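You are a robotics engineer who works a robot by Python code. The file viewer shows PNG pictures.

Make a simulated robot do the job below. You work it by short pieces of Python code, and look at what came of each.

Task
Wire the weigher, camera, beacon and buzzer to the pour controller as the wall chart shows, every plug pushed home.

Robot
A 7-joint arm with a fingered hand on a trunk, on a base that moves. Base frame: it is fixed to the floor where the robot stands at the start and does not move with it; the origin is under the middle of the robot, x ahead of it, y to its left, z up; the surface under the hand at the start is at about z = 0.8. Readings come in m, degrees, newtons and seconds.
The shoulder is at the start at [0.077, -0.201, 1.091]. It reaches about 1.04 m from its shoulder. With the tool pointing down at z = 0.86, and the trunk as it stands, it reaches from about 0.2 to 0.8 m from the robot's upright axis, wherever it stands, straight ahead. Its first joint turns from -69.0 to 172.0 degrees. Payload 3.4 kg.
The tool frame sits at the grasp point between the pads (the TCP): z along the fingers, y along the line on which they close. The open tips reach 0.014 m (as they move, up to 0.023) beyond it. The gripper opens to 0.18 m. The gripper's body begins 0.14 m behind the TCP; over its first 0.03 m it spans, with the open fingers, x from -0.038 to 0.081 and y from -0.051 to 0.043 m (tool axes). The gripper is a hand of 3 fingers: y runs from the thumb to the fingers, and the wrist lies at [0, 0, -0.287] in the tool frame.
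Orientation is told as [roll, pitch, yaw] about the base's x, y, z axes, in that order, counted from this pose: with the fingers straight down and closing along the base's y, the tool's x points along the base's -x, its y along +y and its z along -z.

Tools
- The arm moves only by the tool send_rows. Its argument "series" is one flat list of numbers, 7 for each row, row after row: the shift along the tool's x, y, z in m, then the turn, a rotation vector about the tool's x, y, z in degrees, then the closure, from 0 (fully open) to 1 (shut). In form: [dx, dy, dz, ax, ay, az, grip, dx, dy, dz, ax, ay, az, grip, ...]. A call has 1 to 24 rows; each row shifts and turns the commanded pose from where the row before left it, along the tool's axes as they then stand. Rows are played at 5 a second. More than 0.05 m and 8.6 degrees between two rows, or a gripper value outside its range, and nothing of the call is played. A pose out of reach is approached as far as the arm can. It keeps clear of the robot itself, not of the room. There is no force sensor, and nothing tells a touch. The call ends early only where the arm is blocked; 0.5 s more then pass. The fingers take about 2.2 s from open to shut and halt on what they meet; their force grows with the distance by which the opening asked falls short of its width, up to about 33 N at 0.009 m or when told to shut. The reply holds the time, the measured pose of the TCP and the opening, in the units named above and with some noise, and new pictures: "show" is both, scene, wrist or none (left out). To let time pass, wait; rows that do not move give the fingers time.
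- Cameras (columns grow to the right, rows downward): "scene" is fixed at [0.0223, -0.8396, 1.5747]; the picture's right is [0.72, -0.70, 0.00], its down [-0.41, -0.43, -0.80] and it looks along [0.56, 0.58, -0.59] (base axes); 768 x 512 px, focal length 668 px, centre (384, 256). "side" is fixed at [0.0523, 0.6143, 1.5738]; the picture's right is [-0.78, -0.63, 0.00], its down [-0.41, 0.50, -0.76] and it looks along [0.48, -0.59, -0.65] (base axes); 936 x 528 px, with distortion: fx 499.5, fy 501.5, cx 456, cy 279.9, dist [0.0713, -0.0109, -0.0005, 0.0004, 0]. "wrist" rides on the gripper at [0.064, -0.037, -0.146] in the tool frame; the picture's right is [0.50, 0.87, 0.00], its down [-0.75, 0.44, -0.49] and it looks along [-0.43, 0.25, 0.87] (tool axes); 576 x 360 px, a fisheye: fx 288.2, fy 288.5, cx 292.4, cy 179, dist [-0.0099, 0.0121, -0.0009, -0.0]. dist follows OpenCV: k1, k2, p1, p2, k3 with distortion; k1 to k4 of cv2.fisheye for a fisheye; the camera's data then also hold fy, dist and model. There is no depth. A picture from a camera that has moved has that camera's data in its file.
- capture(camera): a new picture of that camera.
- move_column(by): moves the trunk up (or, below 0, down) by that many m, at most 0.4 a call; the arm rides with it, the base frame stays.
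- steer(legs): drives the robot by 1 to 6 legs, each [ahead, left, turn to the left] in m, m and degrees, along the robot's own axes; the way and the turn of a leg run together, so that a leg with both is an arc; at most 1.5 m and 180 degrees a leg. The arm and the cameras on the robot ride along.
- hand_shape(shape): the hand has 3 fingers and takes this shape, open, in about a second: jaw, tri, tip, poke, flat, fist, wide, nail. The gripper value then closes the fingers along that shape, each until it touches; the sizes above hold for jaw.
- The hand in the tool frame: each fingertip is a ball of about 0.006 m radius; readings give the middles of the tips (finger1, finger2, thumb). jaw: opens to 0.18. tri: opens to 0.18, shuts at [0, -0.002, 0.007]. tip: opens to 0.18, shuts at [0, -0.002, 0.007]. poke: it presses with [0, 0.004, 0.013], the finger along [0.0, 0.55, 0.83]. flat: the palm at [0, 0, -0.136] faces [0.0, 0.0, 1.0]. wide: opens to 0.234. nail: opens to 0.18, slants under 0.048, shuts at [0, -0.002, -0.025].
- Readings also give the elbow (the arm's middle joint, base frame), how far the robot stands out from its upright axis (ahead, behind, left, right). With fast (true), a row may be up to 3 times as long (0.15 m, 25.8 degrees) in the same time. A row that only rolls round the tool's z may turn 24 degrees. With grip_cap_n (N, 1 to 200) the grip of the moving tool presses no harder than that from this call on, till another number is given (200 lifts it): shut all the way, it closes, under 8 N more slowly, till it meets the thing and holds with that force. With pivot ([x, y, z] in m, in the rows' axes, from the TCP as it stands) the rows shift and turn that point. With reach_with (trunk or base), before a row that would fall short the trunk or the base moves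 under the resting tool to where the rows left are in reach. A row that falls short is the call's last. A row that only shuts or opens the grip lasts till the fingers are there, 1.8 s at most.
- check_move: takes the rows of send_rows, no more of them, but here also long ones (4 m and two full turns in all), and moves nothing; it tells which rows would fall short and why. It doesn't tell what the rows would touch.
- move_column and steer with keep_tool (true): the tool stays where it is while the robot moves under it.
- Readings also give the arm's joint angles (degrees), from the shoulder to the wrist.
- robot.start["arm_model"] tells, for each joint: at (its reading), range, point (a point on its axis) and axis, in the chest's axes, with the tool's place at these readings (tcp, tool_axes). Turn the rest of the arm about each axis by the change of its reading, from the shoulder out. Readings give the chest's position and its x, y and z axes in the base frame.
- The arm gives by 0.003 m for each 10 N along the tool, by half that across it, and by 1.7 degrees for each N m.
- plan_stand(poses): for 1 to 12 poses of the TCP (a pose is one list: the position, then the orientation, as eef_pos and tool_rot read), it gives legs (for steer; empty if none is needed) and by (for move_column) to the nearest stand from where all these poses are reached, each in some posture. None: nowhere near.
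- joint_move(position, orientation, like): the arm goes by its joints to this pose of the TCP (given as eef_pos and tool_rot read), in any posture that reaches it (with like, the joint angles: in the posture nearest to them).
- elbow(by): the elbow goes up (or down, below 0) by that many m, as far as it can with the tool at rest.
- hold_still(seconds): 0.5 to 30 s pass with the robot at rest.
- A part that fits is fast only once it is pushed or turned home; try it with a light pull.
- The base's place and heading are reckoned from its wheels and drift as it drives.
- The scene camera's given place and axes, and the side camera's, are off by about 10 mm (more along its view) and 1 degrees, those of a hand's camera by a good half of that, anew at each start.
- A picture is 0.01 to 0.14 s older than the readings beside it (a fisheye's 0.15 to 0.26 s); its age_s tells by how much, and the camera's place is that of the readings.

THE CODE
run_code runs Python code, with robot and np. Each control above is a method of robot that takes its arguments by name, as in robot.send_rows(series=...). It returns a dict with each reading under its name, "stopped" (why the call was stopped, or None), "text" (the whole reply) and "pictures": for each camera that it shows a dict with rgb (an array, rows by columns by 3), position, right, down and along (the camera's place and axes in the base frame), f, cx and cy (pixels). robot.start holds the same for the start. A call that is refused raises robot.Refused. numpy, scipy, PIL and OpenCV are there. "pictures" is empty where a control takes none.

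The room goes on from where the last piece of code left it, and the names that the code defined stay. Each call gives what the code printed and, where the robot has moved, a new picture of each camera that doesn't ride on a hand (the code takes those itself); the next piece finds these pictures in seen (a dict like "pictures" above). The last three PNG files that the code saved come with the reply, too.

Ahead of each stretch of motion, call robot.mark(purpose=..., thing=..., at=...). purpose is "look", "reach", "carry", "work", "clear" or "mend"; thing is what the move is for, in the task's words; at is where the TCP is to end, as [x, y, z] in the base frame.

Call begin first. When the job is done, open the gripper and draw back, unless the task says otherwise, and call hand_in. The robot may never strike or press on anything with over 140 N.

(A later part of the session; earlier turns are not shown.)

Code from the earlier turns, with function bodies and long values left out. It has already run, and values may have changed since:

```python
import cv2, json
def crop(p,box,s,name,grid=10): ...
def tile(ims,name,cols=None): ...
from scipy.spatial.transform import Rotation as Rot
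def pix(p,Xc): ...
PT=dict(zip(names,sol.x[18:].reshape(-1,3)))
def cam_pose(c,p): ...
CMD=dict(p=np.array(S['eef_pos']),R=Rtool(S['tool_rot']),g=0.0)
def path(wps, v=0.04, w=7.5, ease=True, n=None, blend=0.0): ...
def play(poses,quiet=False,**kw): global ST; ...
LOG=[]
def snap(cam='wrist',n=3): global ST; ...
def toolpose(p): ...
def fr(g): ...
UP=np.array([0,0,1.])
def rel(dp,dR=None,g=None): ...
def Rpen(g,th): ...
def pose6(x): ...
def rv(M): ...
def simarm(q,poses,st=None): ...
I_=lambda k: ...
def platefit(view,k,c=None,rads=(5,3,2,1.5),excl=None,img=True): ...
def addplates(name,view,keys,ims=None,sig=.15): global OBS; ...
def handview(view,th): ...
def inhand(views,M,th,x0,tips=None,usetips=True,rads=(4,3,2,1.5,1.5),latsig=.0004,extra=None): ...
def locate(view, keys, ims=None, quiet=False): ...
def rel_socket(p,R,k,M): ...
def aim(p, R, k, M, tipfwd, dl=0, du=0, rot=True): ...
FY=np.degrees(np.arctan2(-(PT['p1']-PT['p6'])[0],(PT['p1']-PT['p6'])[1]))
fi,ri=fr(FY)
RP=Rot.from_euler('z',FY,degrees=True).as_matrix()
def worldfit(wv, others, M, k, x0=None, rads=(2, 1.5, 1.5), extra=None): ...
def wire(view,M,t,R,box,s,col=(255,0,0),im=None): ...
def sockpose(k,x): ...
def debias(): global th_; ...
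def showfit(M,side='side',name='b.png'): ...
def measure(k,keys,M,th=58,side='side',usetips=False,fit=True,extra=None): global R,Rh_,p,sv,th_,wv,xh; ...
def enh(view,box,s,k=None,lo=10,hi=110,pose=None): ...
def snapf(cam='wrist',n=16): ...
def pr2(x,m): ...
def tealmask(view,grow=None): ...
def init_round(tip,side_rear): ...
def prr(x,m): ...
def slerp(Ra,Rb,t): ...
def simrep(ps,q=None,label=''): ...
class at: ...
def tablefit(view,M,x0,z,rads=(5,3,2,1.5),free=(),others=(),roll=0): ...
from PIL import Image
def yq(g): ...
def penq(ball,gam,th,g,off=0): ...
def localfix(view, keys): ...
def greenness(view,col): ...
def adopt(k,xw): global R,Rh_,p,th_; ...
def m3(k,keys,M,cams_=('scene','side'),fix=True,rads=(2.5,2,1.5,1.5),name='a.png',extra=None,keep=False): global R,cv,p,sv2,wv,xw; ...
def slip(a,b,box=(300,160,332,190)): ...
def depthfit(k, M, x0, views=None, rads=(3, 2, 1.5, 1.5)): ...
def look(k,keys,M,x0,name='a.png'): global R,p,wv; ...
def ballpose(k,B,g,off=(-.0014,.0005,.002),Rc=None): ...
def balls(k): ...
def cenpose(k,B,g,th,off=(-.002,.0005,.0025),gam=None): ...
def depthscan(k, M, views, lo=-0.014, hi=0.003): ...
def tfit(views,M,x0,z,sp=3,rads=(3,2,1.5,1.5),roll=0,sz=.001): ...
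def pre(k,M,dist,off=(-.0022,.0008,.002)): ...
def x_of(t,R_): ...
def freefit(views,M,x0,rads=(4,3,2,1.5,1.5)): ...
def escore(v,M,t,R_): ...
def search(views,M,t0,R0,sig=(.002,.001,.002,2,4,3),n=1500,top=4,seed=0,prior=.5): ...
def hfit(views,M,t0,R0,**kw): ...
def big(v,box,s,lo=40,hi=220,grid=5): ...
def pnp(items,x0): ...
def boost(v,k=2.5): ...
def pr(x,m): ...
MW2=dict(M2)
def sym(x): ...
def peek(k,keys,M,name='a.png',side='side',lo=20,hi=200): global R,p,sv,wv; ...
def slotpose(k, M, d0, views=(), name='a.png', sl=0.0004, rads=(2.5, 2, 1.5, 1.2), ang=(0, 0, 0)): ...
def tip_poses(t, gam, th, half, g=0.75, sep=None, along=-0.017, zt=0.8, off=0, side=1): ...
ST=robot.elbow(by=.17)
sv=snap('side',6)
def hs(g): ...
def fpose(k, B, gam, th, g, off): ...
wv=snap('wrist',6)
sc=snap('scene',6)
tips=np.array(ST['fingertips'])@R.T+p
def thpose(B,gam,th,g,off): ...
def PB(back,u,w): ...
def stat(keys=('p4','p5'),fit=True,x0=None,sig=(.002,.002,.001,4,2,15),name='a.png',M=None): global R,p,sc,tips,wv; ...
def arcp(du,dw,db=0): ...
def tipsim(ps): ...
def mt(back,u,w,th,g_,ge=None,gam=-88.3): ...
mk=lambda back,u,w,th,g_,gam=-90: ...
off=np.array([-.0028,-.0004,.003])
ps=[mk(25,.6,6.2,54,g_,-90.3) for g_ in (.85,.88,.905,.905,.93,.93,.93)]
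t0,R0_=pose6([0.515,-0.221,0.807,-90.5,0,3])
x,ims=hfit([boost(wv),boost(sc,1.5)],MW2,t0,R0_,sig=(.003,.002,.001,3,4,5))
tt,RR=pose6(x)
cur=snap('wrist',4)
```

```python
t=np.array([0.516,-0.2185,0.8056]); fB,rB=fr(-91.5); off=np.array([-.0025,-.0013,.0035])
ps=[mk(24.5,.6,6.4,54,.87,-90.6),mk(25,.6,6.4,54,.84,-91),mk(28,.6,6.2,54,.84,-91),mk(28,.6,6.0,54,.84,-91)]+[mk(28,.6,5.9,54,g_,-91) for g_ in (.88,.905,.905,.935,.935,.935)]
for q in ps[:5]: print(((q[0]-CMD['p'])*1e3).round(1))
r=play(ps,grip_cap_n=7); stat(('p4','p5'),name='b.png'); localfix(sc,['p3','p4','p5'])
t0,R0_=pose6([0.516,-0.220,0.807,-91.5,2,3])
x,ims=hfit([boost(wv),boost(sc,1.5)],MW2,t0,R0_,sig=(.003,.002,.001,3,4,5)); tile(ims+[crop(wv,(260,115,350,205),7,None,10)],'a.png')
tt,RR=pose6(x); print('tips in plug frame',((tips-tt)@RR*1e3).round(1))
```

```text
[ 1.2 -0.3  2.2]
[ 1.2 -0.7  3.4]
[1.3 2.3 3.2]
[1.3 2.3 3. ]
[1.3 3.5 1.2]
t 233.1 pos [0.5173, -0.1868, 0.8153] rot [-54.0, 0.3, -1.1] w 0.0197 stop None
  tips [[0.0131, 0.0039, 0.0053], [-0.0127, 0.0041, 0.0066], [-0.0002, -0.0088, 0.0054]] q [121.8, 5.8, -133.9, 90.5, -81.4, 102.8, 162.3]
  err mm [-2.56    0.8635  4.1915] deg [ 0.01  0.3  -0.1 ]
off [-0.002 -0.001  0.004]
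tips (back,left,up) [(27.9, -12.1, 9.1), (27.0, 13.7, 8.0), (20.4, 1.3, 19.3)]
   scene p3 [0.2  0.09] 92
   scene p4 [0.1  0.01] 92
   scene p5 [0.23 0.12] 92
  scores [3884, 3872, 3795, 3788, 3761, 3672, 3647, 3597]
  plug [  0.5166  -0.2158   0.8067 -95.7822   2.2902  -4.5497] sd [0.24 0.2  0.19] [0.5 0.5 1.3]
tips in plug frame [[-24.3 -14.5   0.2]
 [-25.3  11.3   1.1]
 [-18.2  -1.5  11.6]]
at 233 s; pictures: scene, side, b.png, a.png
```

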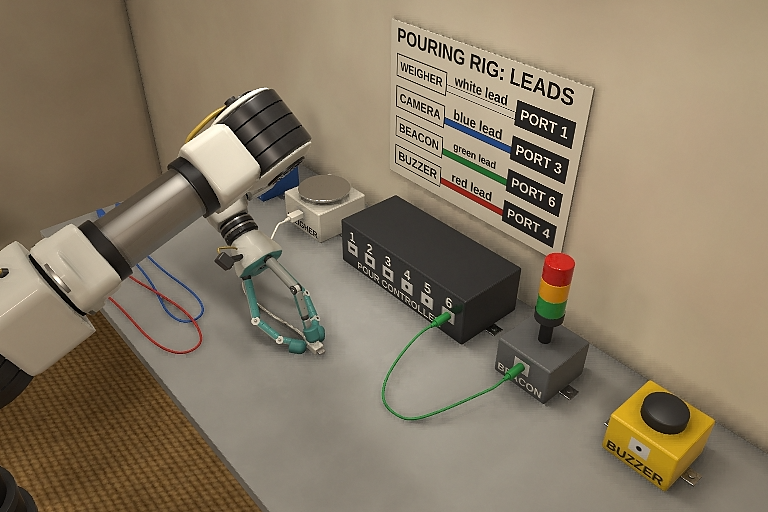

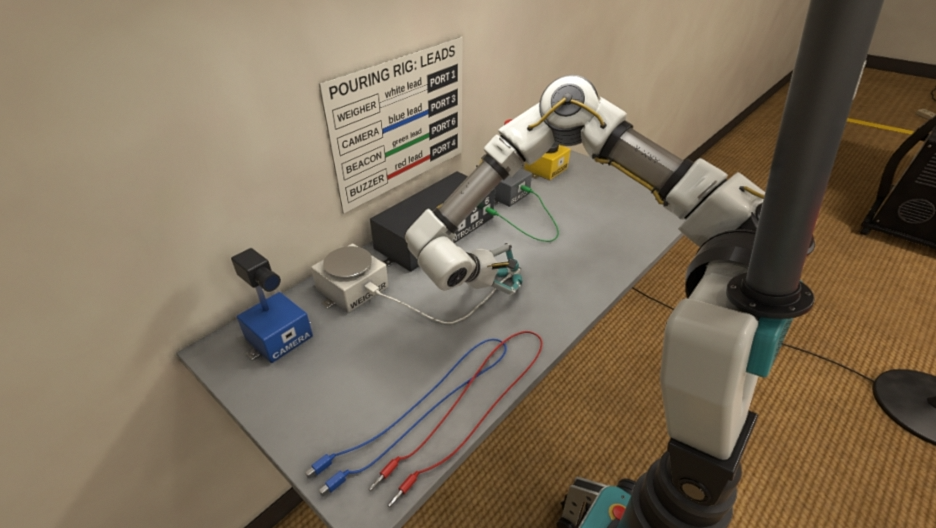

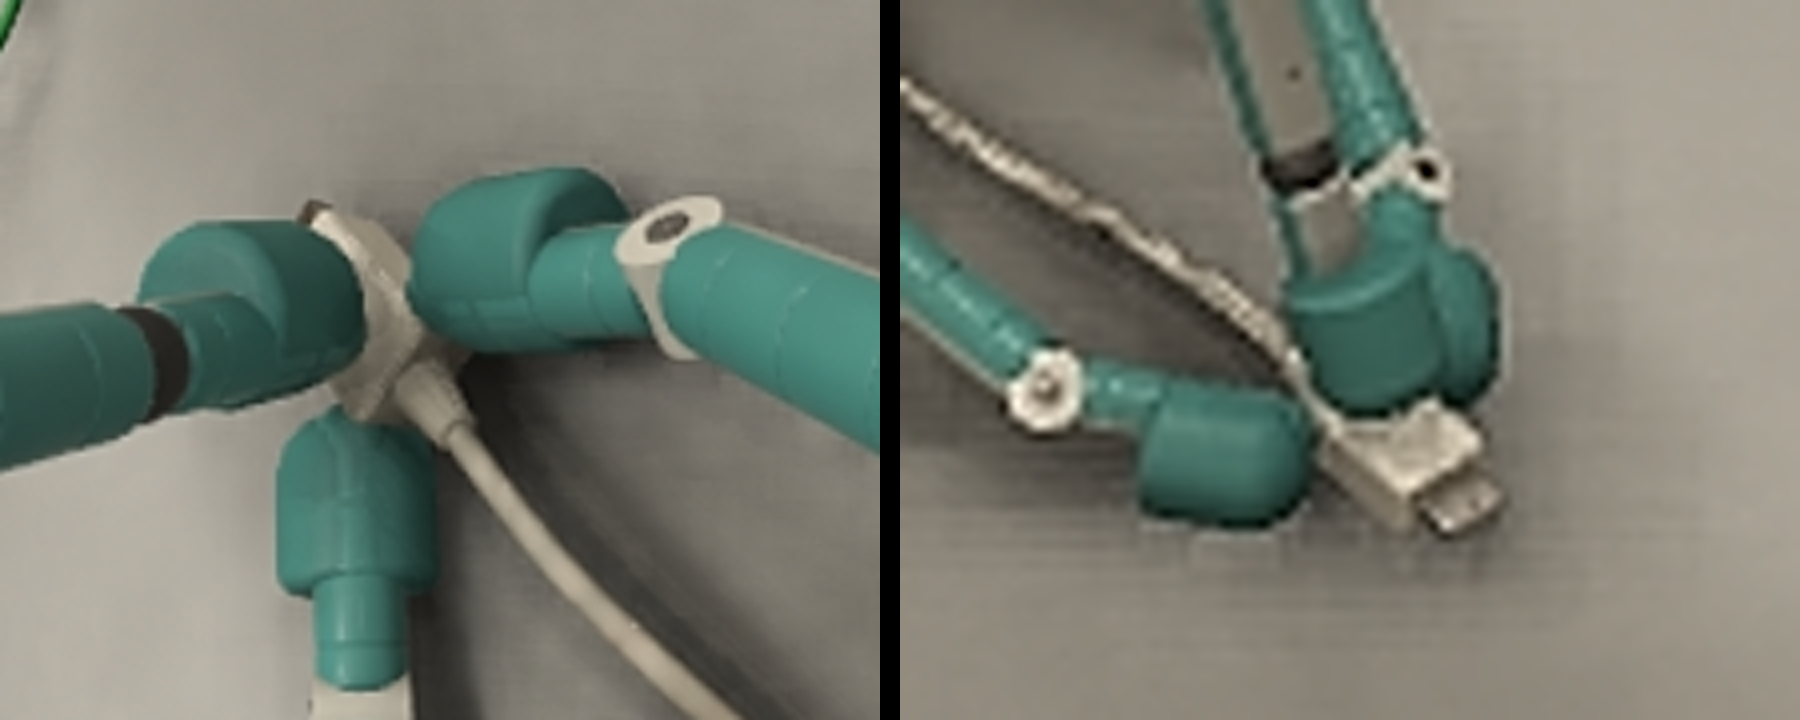

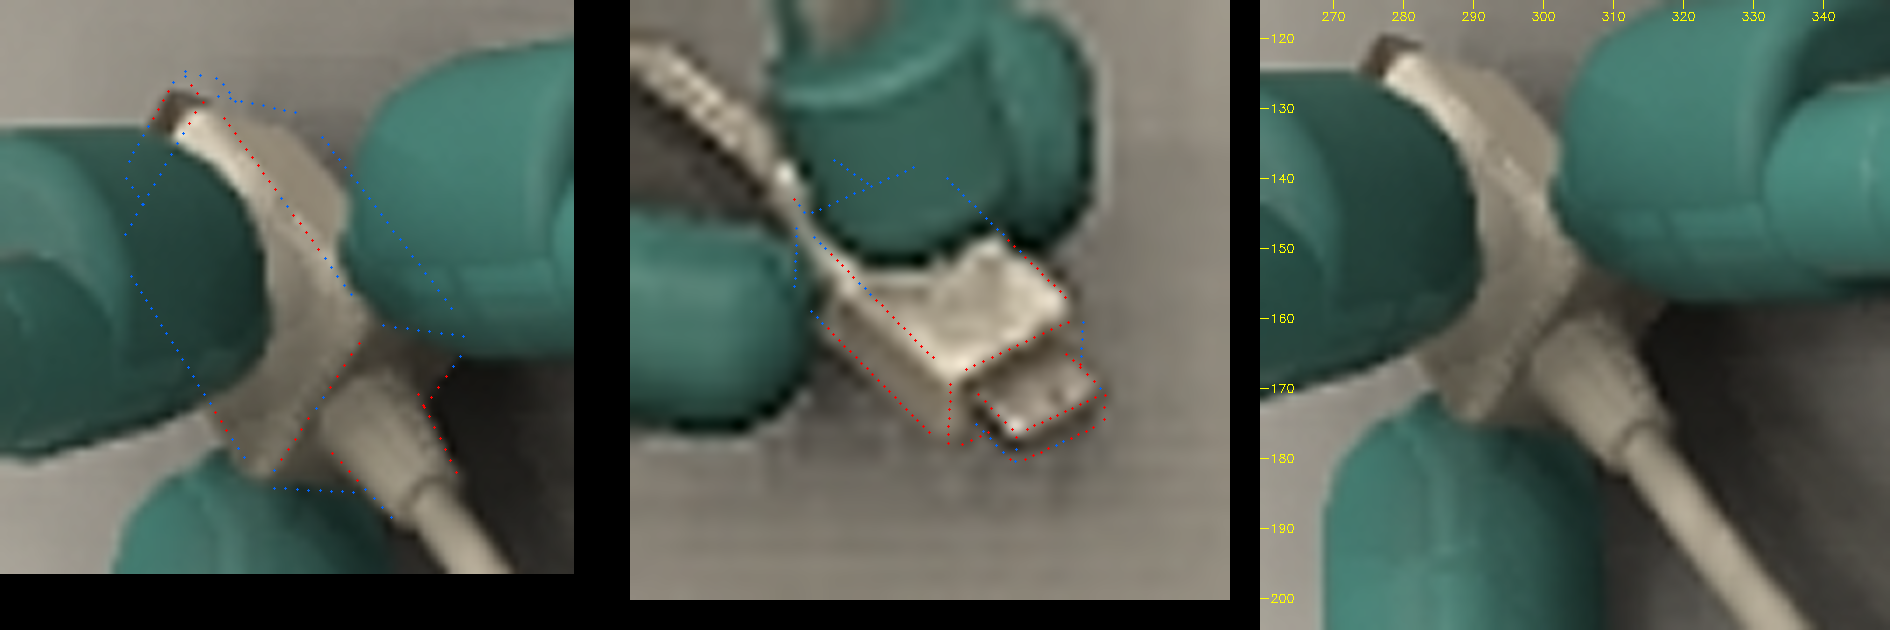

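```python
wv=snap('wrist',10); p,R=locate(wv,['p4','p5'],quiet=True); tips=np.array(ST['fingertips'])@R.T+p
t0,R0_=pose6([0.5167,-0.2155,0.8068,-92,1,3])
c=search([boost(wv)],MW2,t0,R0_,sig=(.0015,.001,.001,2.5,3,4),n=2500)
for a in c: print(x_of(*a).round(4))
x1,im1=freefit([boost(wv),boost(sc,1.5)],MW2,x_of(*c[0]),rads=(1.2,1.0))
tile(im1,'a.png'); tt,RR=pose6(x1); print('tips in plug frame',((tips-tt)@RR*1e3).round(1))
```

```text
scores [1536, 1526, 1521, 1508, 1505, 1499, 1382, 1363]
[  0.5181  -0.2161   0.807  -92.4051   1.6795   0.4694]
[  0.5188  -0.2164   0.8071 -91.8146   0.8637   3.7616]
[  0.5177  -0.2147   0.8086 -91.6305   2.3463   2.0662]
[  0.5181  -0.2158   0.8075 -92.4649   1.4202   2.6072]
  plug [  0.5183  -0.2158   0.8068 -92.6456   2.6867   2.7459] sd [0.12 0.19 0.19] [0.3 0.5 0.8]
tips in plug frame [[-24.9 -14.7   1.7]
 [-24.5  11.   -0.7]
 [-18.2  -0.7  11.4]]
at 233 s; pictures: a.png
```

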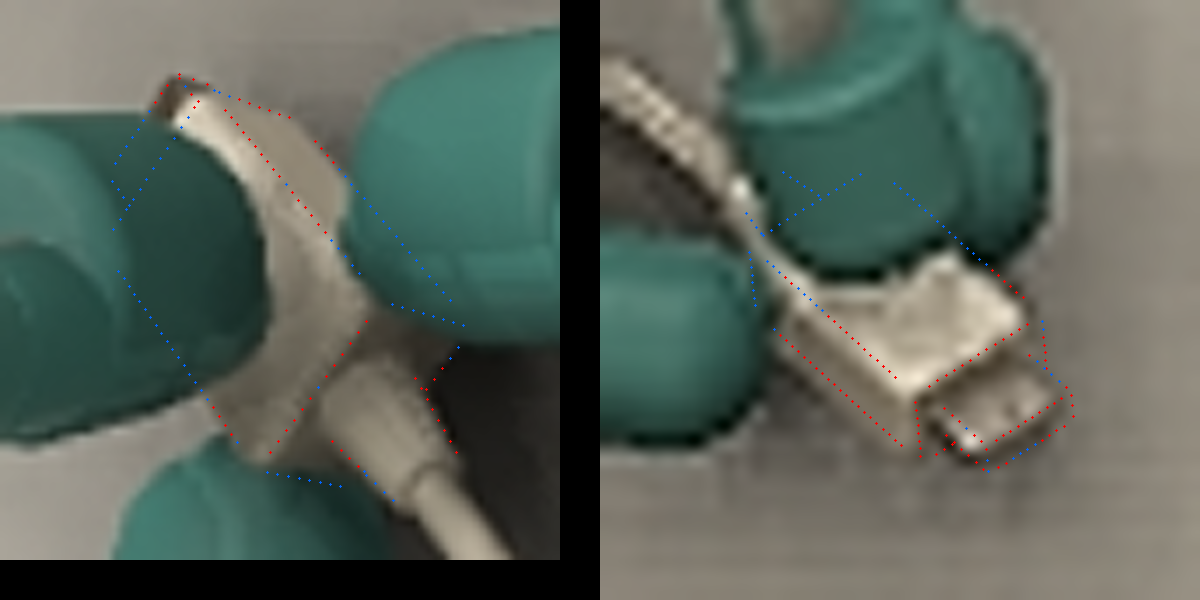

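```python
x1b=x1.copy(); x1b[5]-=2; x1b[4]-=.7; tt,RR=pose6(x1b); th_=R.T@(tt-p); Rh_=R.T@RR; print(x_of(Rpen(0,54)@th_,Rpen(0,54)@Rh_))
pa=pre('p1',MW2,.012); g_=CMD['g']
w0=(CMD['p']+[.002,.002,.014],Rpen(-89,54),g_); w1=(np.array([.555,-.16,.86]),Rpen(-62,54),g_); w2=(np.array([.635,-.092,.865]),Rpen(-12,55),g_)
ps=path([w0,w1,w2,pa],v=.03,w=7,blend=1.0); qe=simrep(ps); print(pa[0],Rot.from_matrix(Rpen(FY,54).T@pa[1]).as_rotvec(degrees=True))
o=simarm(ST['joint angles'],ps)
for a in o[::3]: print(a[0].round(),a[1][3].round(2),a[1][5].round(2))
```

```text
[ 0.0272  0.0011 -0.0083 -1.2915  2.0199  1.173 ]
 15 rows end [ 137.   16. -137.  121. -137.   63.  127.] elb [ 0.39 -0.28  1.3 ] low 1.22 marg [32. 29. 10. 22. 27. 13. 11.] err 0.0 dq 6.0
[ 0.6662 -0.084   0.8525] [ 2.0065 -0.3587 -1.7384]
[ 123.    6. -134.   91.  -82.  102.  161.] [ 0.44 -0.22  1.22] [0.52 0.05 0.99]
[ 128.    6. -132.  101.  -90.   99.  154.] [ 0.43 -0.21  1.25] [0.47 0.05 1.02]
[ 133.    6. -130.  110. -101.   92.  146.] [ 0.41 -0.22  1.28] [0.43 0.04 1.03]
[ 136.    9. -131.  118. -114.   83.  139.] [ 0.4  -0.23  1.3 ] [0.4  0.   1.03]
[ 138.   14. -135.  122. -130.   69.  130.] [ 0.39 -0.27  1.31] [ 0.41 -0.05  1.02]
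at 233 s; pictures: none, as the robot has not moved
```

```python
robot.mark(purpose='carry',thing='white lead plug to port 1',at=pa[0].round(3).tolist())
prev=wv
r=play(ps)
peek('p1',['p1','p2','p3'],MW2); slip(prev,wv)
Image.fromarray(cv2.resize(wv['rgb'],None,fx=3,fy=3,interpolation=cv2.INTER_CUBIC)).save('b.png')
```

```text
t 236.7 pos [0.663, -0.0845, 0.8564] rot [-56.1, 1.2, 87.4] w 0.0197 stop None
  tips [[0.0131, 0.0039, 0.0053], [-0.0127, 0.0041, 0.0066], [-0.0002, -0.0088, 0.0054]] q [132.5, 21.8, -130.1, 122.0, -137.8, 69.3, 119.5]
  err mm [-3.2031 -0.4924  3.8954] deg [ 0.01 -0.11 -0.1 ]
  true-cmd [-2.  -1.9  3. ] read-cmd [-3.5 -0.9  3.9]
  tip in socket frame (fwd,left,up) mm [-11.8   -2.91   1.09] yaw,pitch,roll [-0.3 -0.1  0.1]
  plug shift in wrist picture px [-0.25  0.5 ]
at 237 s; pictures: scene, side, a.png, b.png
```

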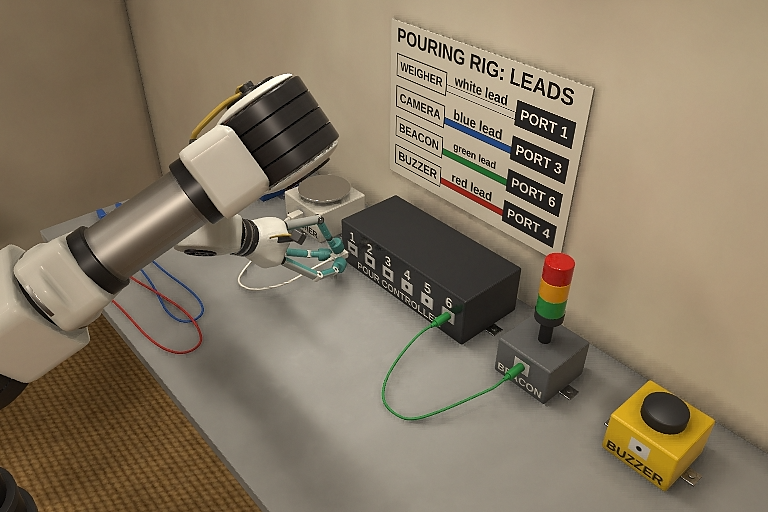

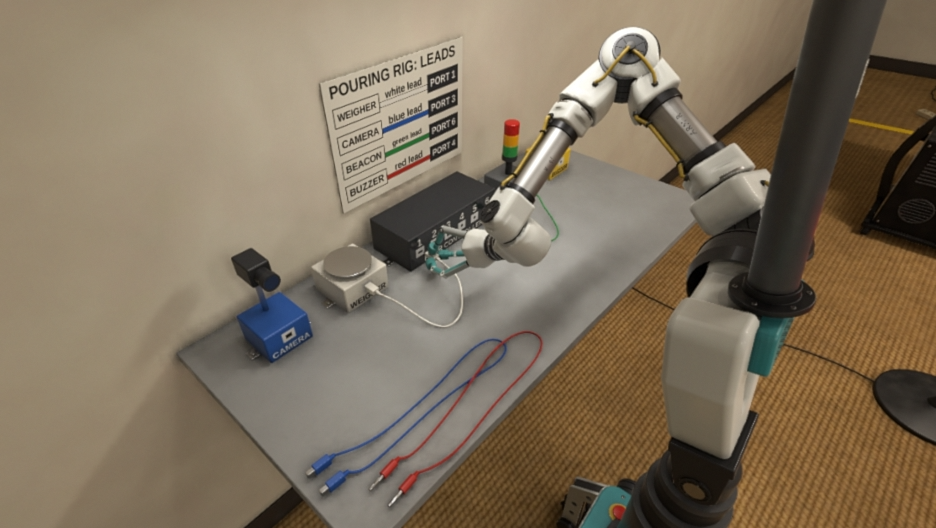

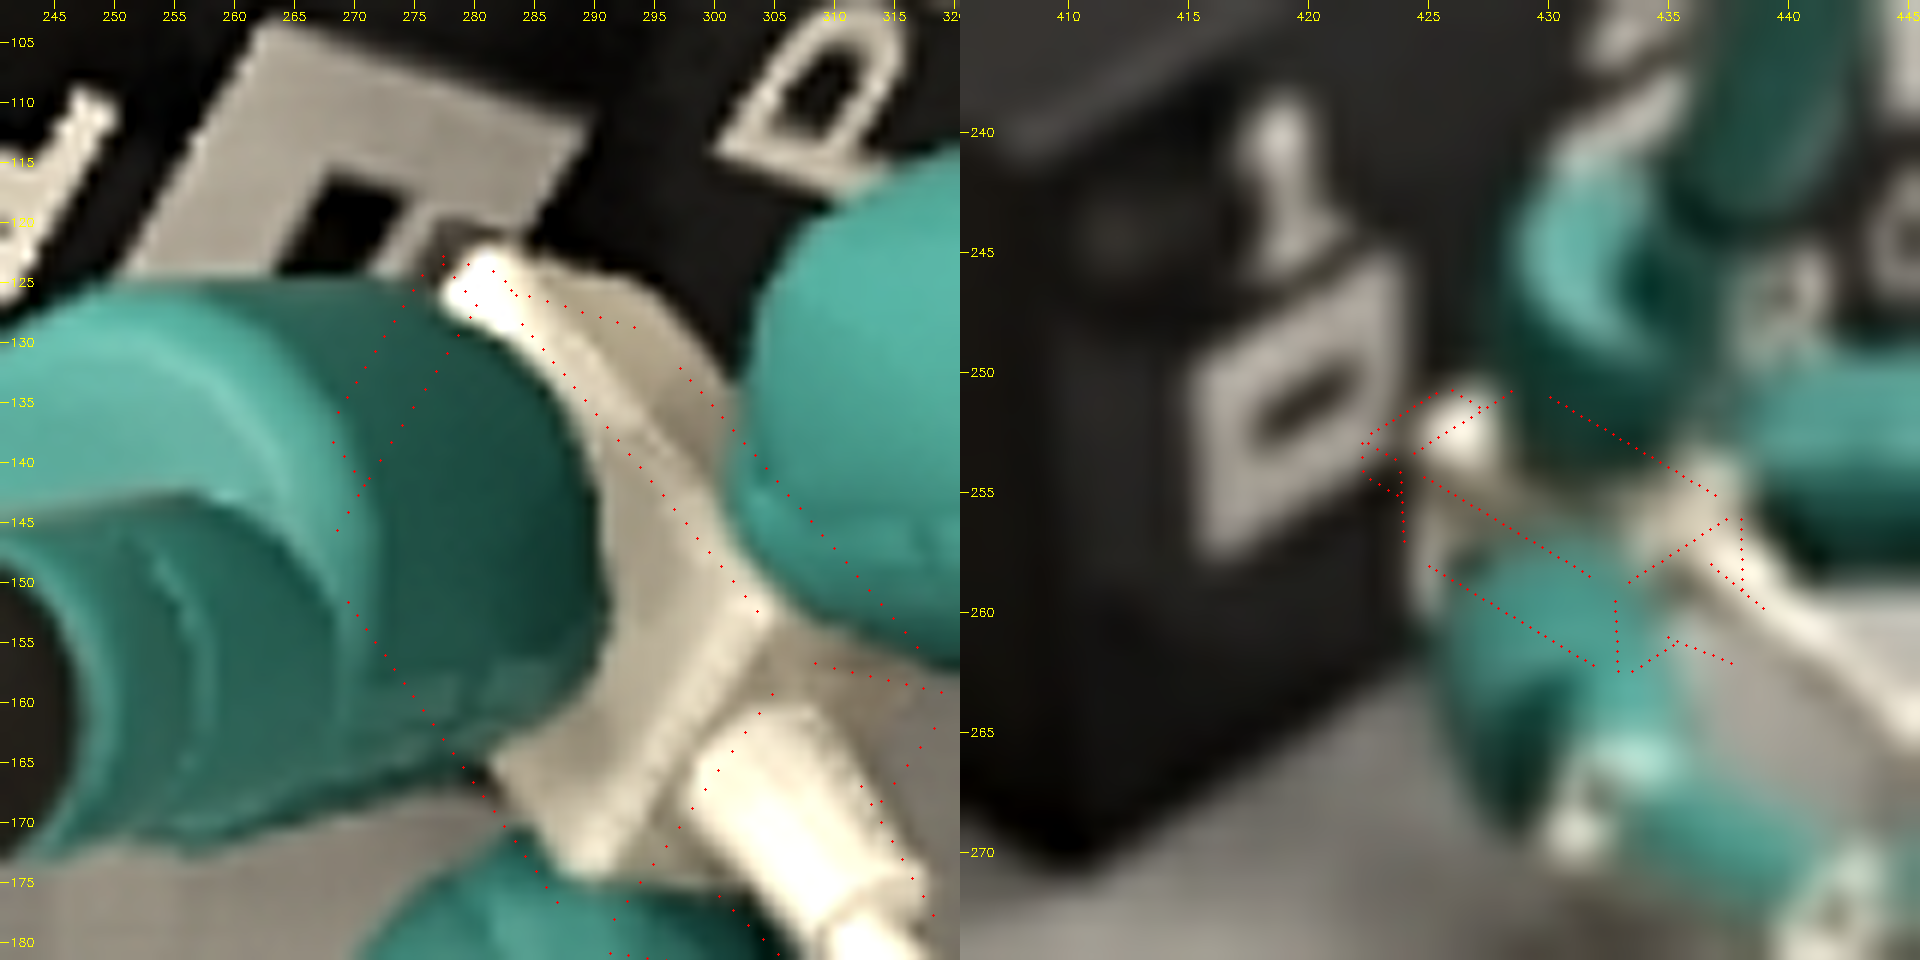

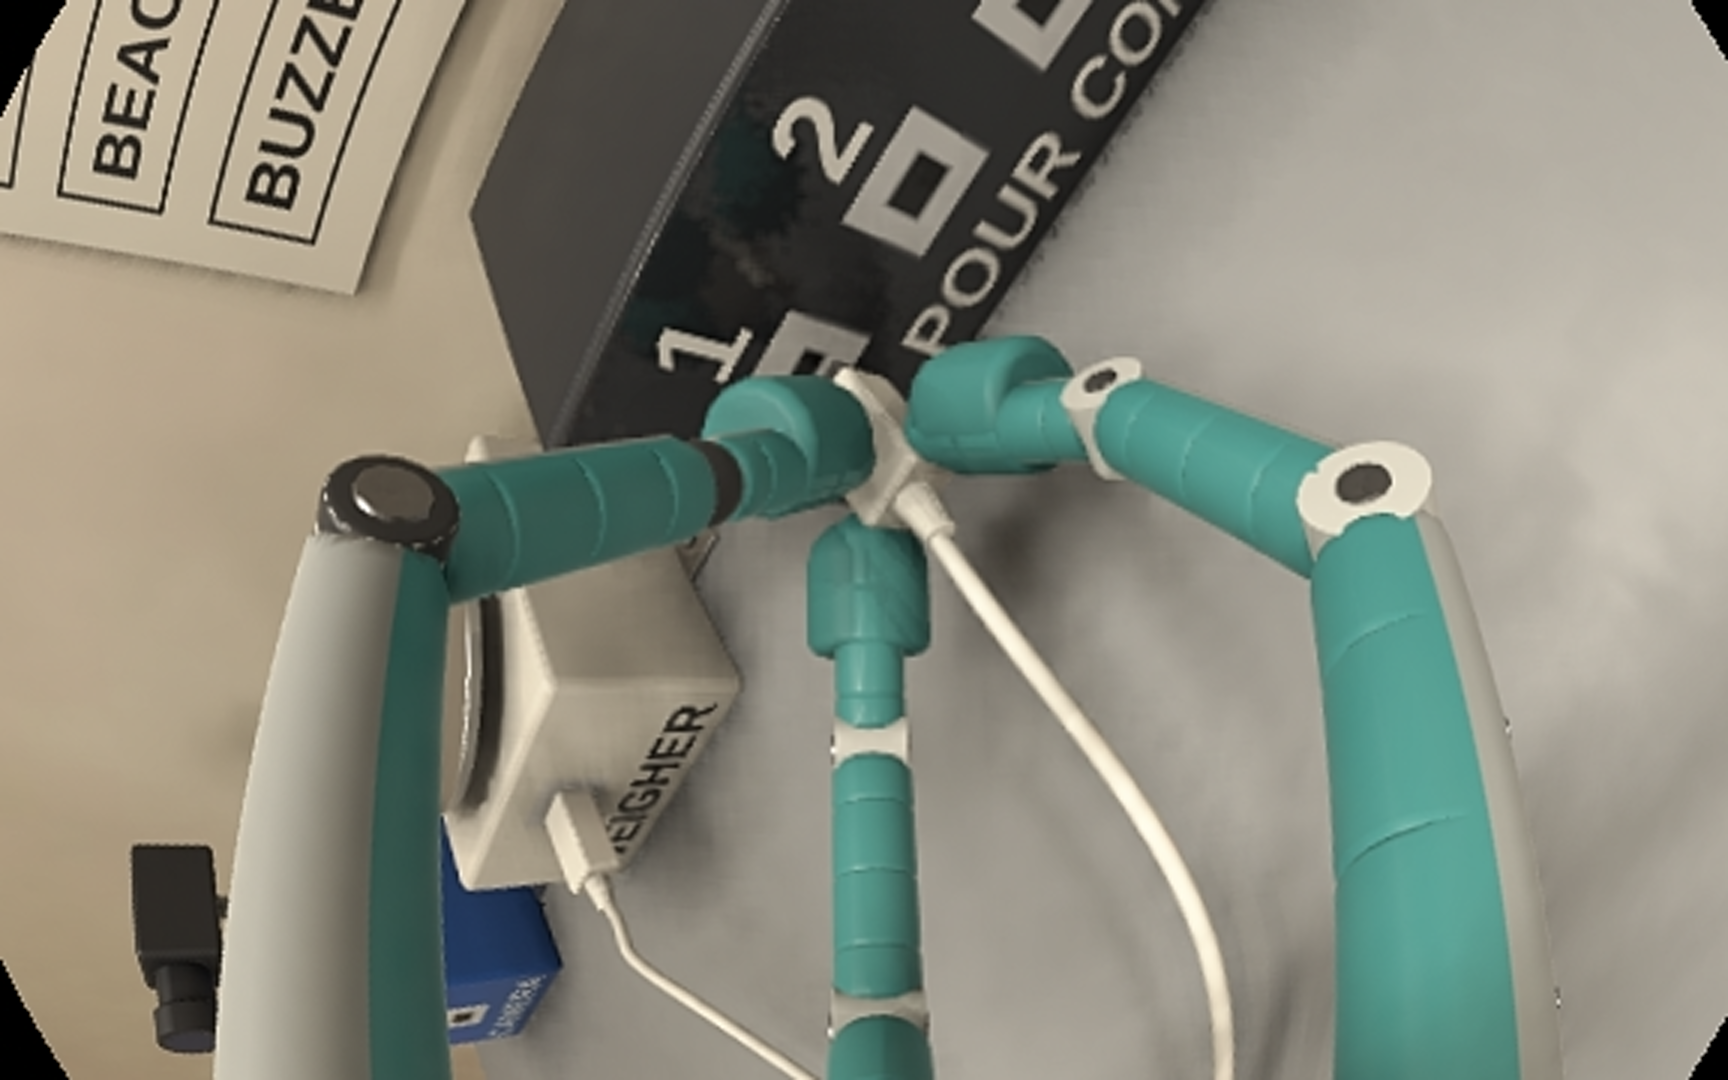

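```python
sc=snap('scene',12); localfix(sc,['p1','p2','p3']); localfix(sv,['p1'])
def sockview(v,k,kb=2.5):
    u=boost(v,kb); o,Rc=v['rpose'] if 'rpose' in v else cam_pose(v['cam'],v); u['pose']=(RP.T@(o-PT[k]),RP.T@Rc); return u
t0=RP.T@(p+R@th_-PT['p1']); R0_=RP.T@R@Rh_
V=[sockview(wv,'p1'),sockview(sc,'p1',1.5),sockview(sv,'p1',1.5)]
c=search(V,MW2,t0,R0_,sig=(.002,.0015,.0015,2,3,3),n=2000)
for a in c: print((x_of(*a)*[1e3,1e3,1e3,1,1,1]).round(1))
x1,im1=freefit(V,MW2,x_of(*c[0]),rads=(1.2,1.0)); tile(im1,'a.png')
tt,RR=pose6(x1); print('tips',(((np.array(ST['fingertips'])@R.T+p-PT['p1'])@RP-tt)@RR*1e3).round(1))
```

```text
   scene p1 [0.14 0.16] 92
   scene p2 [0.13 0.07] 92
   scene p3 [0.18 0.08] 92
   side p1 [0.   0.19] 88
  scores [5191, 5186, 5072, 5011, 5010, 5009, 4999, 4930]
[-19.7  -4.7   1.9  -0.4   1.6  -4.6]
[-18.8  -5.1   1.3   1.3   5.9   0.4]
[-19.5  -4.3   2.    0.7   1.8  -0.6]
[-19.7  -5.2   2.5  -1.    1.2   4.2]
  plug [-0.0217 -0.0057  0.0038 -0.4919  2.3025 -1.9836] sd [0.26 0.15 0.29] [0.3 0.4 1.1]
tips [[-23.4 -11.9  -2.7]
 [-23.1  14.   -3.2]
 [-17.    1.4   8.3]]
at 237 s; pictures: a.png
```

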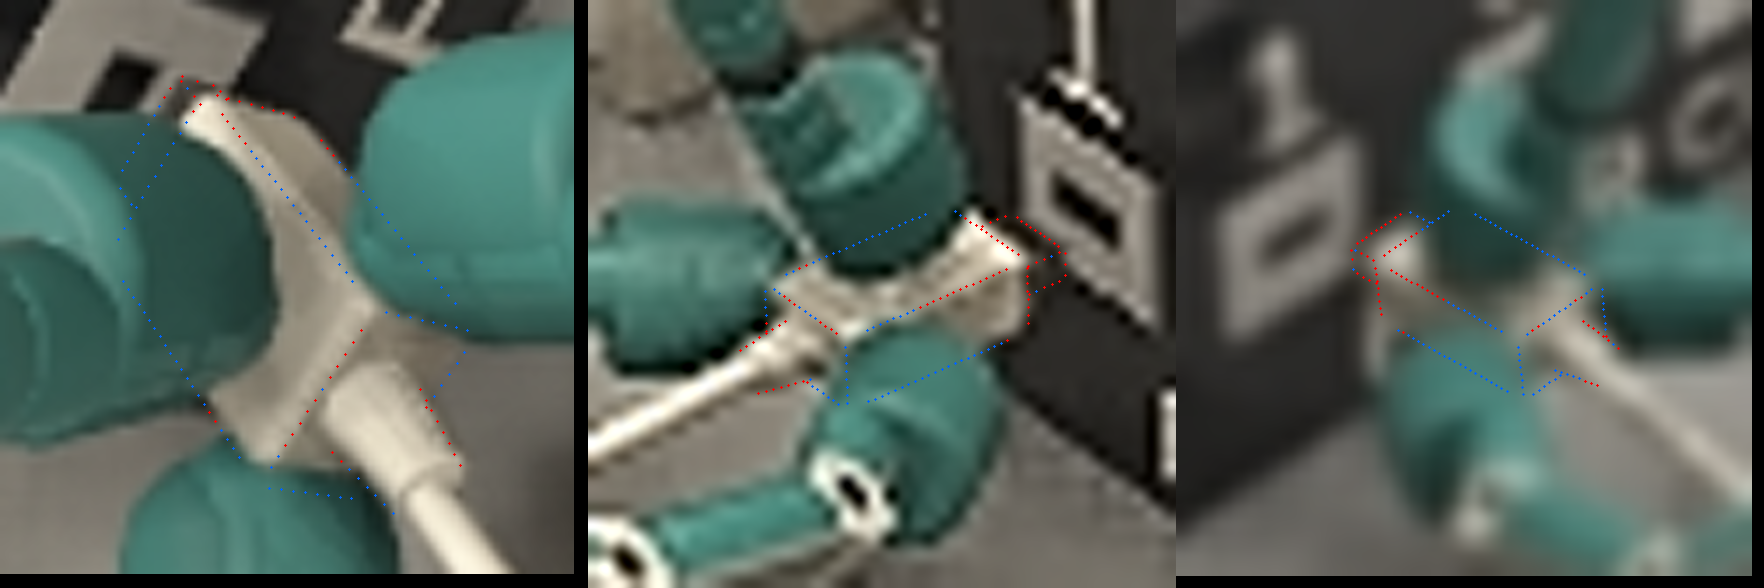

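```python
def rv_(v,kb=2.5):
    u=boost(v,kb); u['pose']=v['rpose'] if 'rpose' in v else cam_pose(v['cam'],v); return u
pp,RRp=prev['tool']
res=[]
for zz in (.8056,):
    xx,ims=tfit([rv_(prev)],MW2,np.array([0.5183-.0013,-0.2165,zz,-92.4,2,2]),zz,sp=5,rads=(2,1.5,1.2),roll=1,sz=.00005)
    tt,RR=pose6(xx); thT=RRp.T@(tt-pp); RhT=RRp.T@RR
    print('now would be',(RP.T@(p+R@thT-PT['p1'])*1e3).round(1),Rot.from_matrix(RP.T@R@RhT).as_euler('ZYX',degrees=True).round(1))
# along-ray scan with the two fixed cameras
xw,im2=freefit([V[0]],MW2,x1,rads=(1.2,1.0)); tw,Rw=pose6(xw); o=V[0]['pose'][0]; c0=tw-Rw[:,0]*.015; u=(c0-o)/np.linalg.norm(c0-o)
for d in np.arange(-3,7,1.):
    t_=tw+u*d*1e-3; print(d,(t_*1e3).round(1),[round(escore(v,MW2,t_,Rw)) for v in V])
tile(ims+im2,'a.png')
```

```text
plug [  0.5169  -0.2186   0.8056 -93.9719   0.6239   2.5382] sd [0.13 0.26 0.05] [0.4 0.6 0.8]
now would be [-17.4  -4.1  -0. ] [-1.6 -1.5  2. ]
  plug [-0.0177 -0.0041 -0.0003 -1.6162  1.1616 -2.1449] sd [1.64 0.67 1.49] [0.6 0.8 1.4]
-3.0 [-19.6  -5.2   1.8] [1269, 2045, 1462]
-2.0 [-19.   -4.8   1.1] [1271, 1904, 1631]
-1.0 [-18.3  -4.5   0.4] [1252, 1720, 1610]
0.0 [-17.7  -4.1  -0.3] [1221, 1671, 1518]
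1.0 [-17.   -3.8  -0.9] [1218, 1606, 1504]
2.0 [-16.4  -3.4  -1.6] [1219, 1592, 1524]
3.0 [-15.8  -3.1  -2.3] [1193, 1604, 1499]
4.0 [-15.1  -2.7  -3. ] [1186, 1574, 1335]
5.0 [-14.5  -2.4  -3.7] [1206, 1589, 1281]
6.0 [-13.8  -2.   -4.4] [1213, 1588, 1236]
at 237 s; pictures: a.png
```

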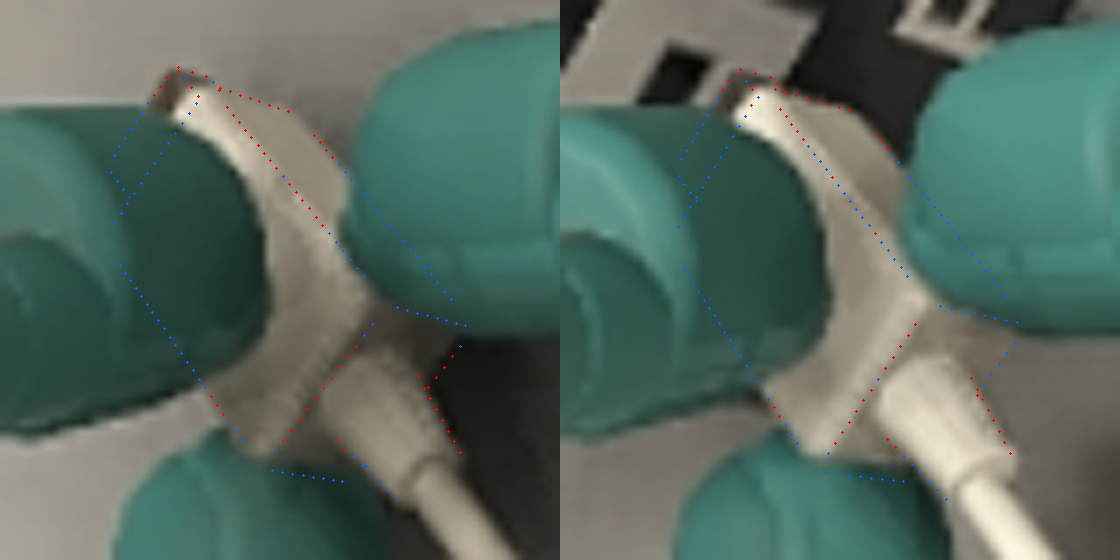

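```python
adopt('p1',np.array([-.0194,-.005,.0015,-1,1.3,-.5])); rel_socket(p,R,'p1',MW2)
pa=aim(p,R,'p1',MW2,-.002); print(((pa[0]-CMD['p'])@RP*1e3).round(1))
robot.mark(purpose='carry',thing='white lead plug to port 1',at=pa[0].round(3).tolist())
r=play(path([pa],n=4))
def peek3(k,keys,M,name='a.png',lo=20,hi=200,model=True):
    global wv,sv,sc,p,R
    wv=snap(n=12); sv=snap('side',12); sc=snap('scene',12); p,R=locate(wv,keys,quiet=True)
    print('  true-cmd',(RP.T@(p-CMD['p'])*1e3).round(1),'read-cmd',(RP.T@(toolpose(wv)[0]-CMD['p'])*1e3).round(1)); rel_socket(p,R,k,M)
    out=[]
    for v,h,s in ((wv,30,11),(sc,15,22),(sv,11,30)):
        o,Rc=v['rpose'] if 'rpose' in v else cam_pose(v['cam'],v); u=pix(v,(PT[k]-.008*fi-o)@Rc)[0].round().astype(int); b=np.array([u[0]-h,u[1]-h,u[0]+h,u[1]+h])
        im=big(v,b,s,lo,hi,0); out.append(im)
        out.append(wire(v,M,p+R@th_,R@Rh_,b,s,im=im.copy()))
    tile(out[0::2]+out[1::2],name,3)
peek3('p1',['p1','p2','p3'],MW2)
```

```text
tip in socket frame (fwd,left,up) mm [-10.9   -5.15   1.31] yaw,pitch,roll [-1.   1.3 -0.5]
[ 8.7  4.5 -2.1]
t 237.8 pos [0.6736, -0.0791, 0.8532] rot [-57.1, 0.7, 88.4] w 0.0197 stop None
  tips [[0.0131, 0.0039, 0.0053], [-0.0127, 0.0041, 0.0066], [-0.0002, -0.0088, 0.0054]] q [131.3, 21.7, -130.1, 120.8, -140.2, 68.6, 119.5]
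  err mm [-1.621   1.0446  2.8388] deg [ 0.08  0.21 -0.07]
  true-cmd [-0.8 -0.1  2.9] read-cmd [-0.3  0.1  3.3]
  tip in socket frame (fwd,left,up) mm [-0.82  1.91 -0.29] yaw,pitch,roll [ 0.2  0.3 -0.1]
at 238 s; pictures: scene, side, a.png
```

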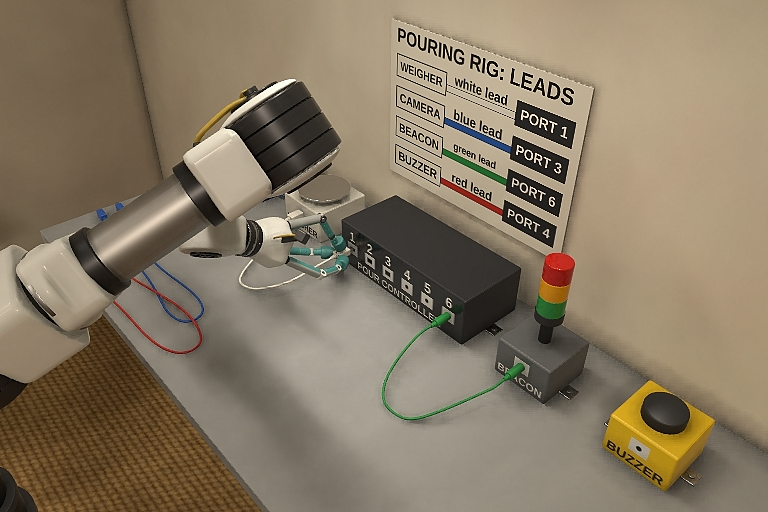

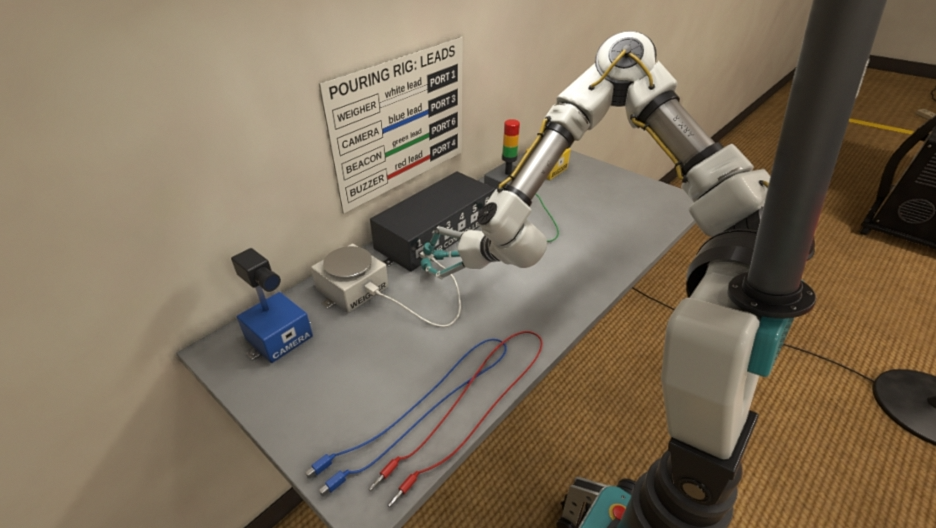

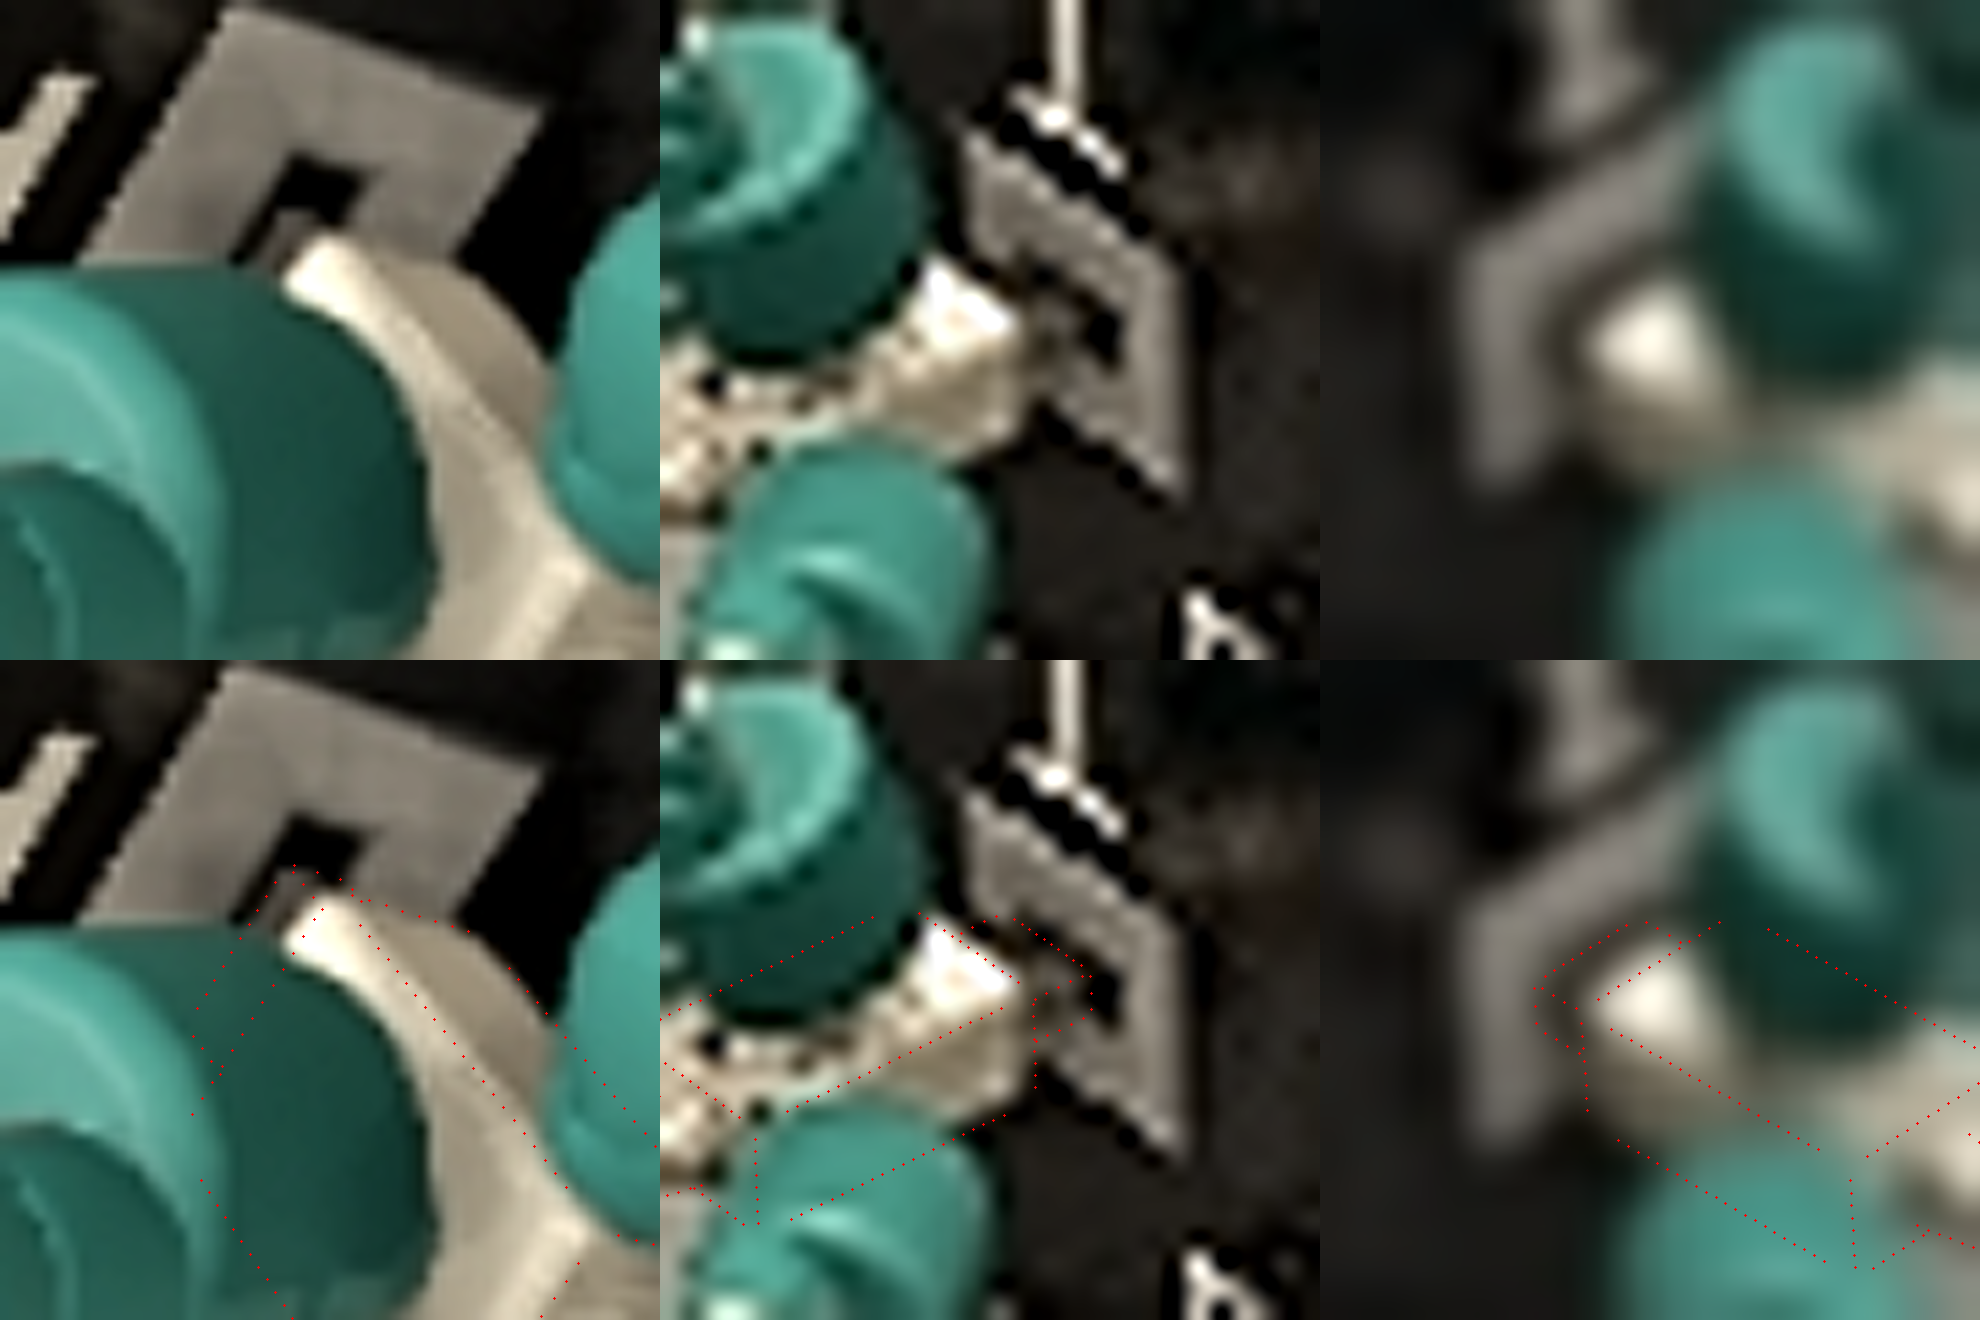

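```python
r=play([rel(ri*.0011-UP*.0001),rel(ri*.002-UP*.0002)],quiet=True); peek3('p1',['p1','p2','p3'],MW2)
```

```text
true-cmd [0.5 1.9 2.1] read-cmd [-0.6  1.5  0.9]
  tip in socket frame (fwd,left,up) mm [ 0.48  1.89 -1.23] yaw,pitch,roll [0.2 0.2 0. ]
at 239 s; pictures: scene, side, a.png
```

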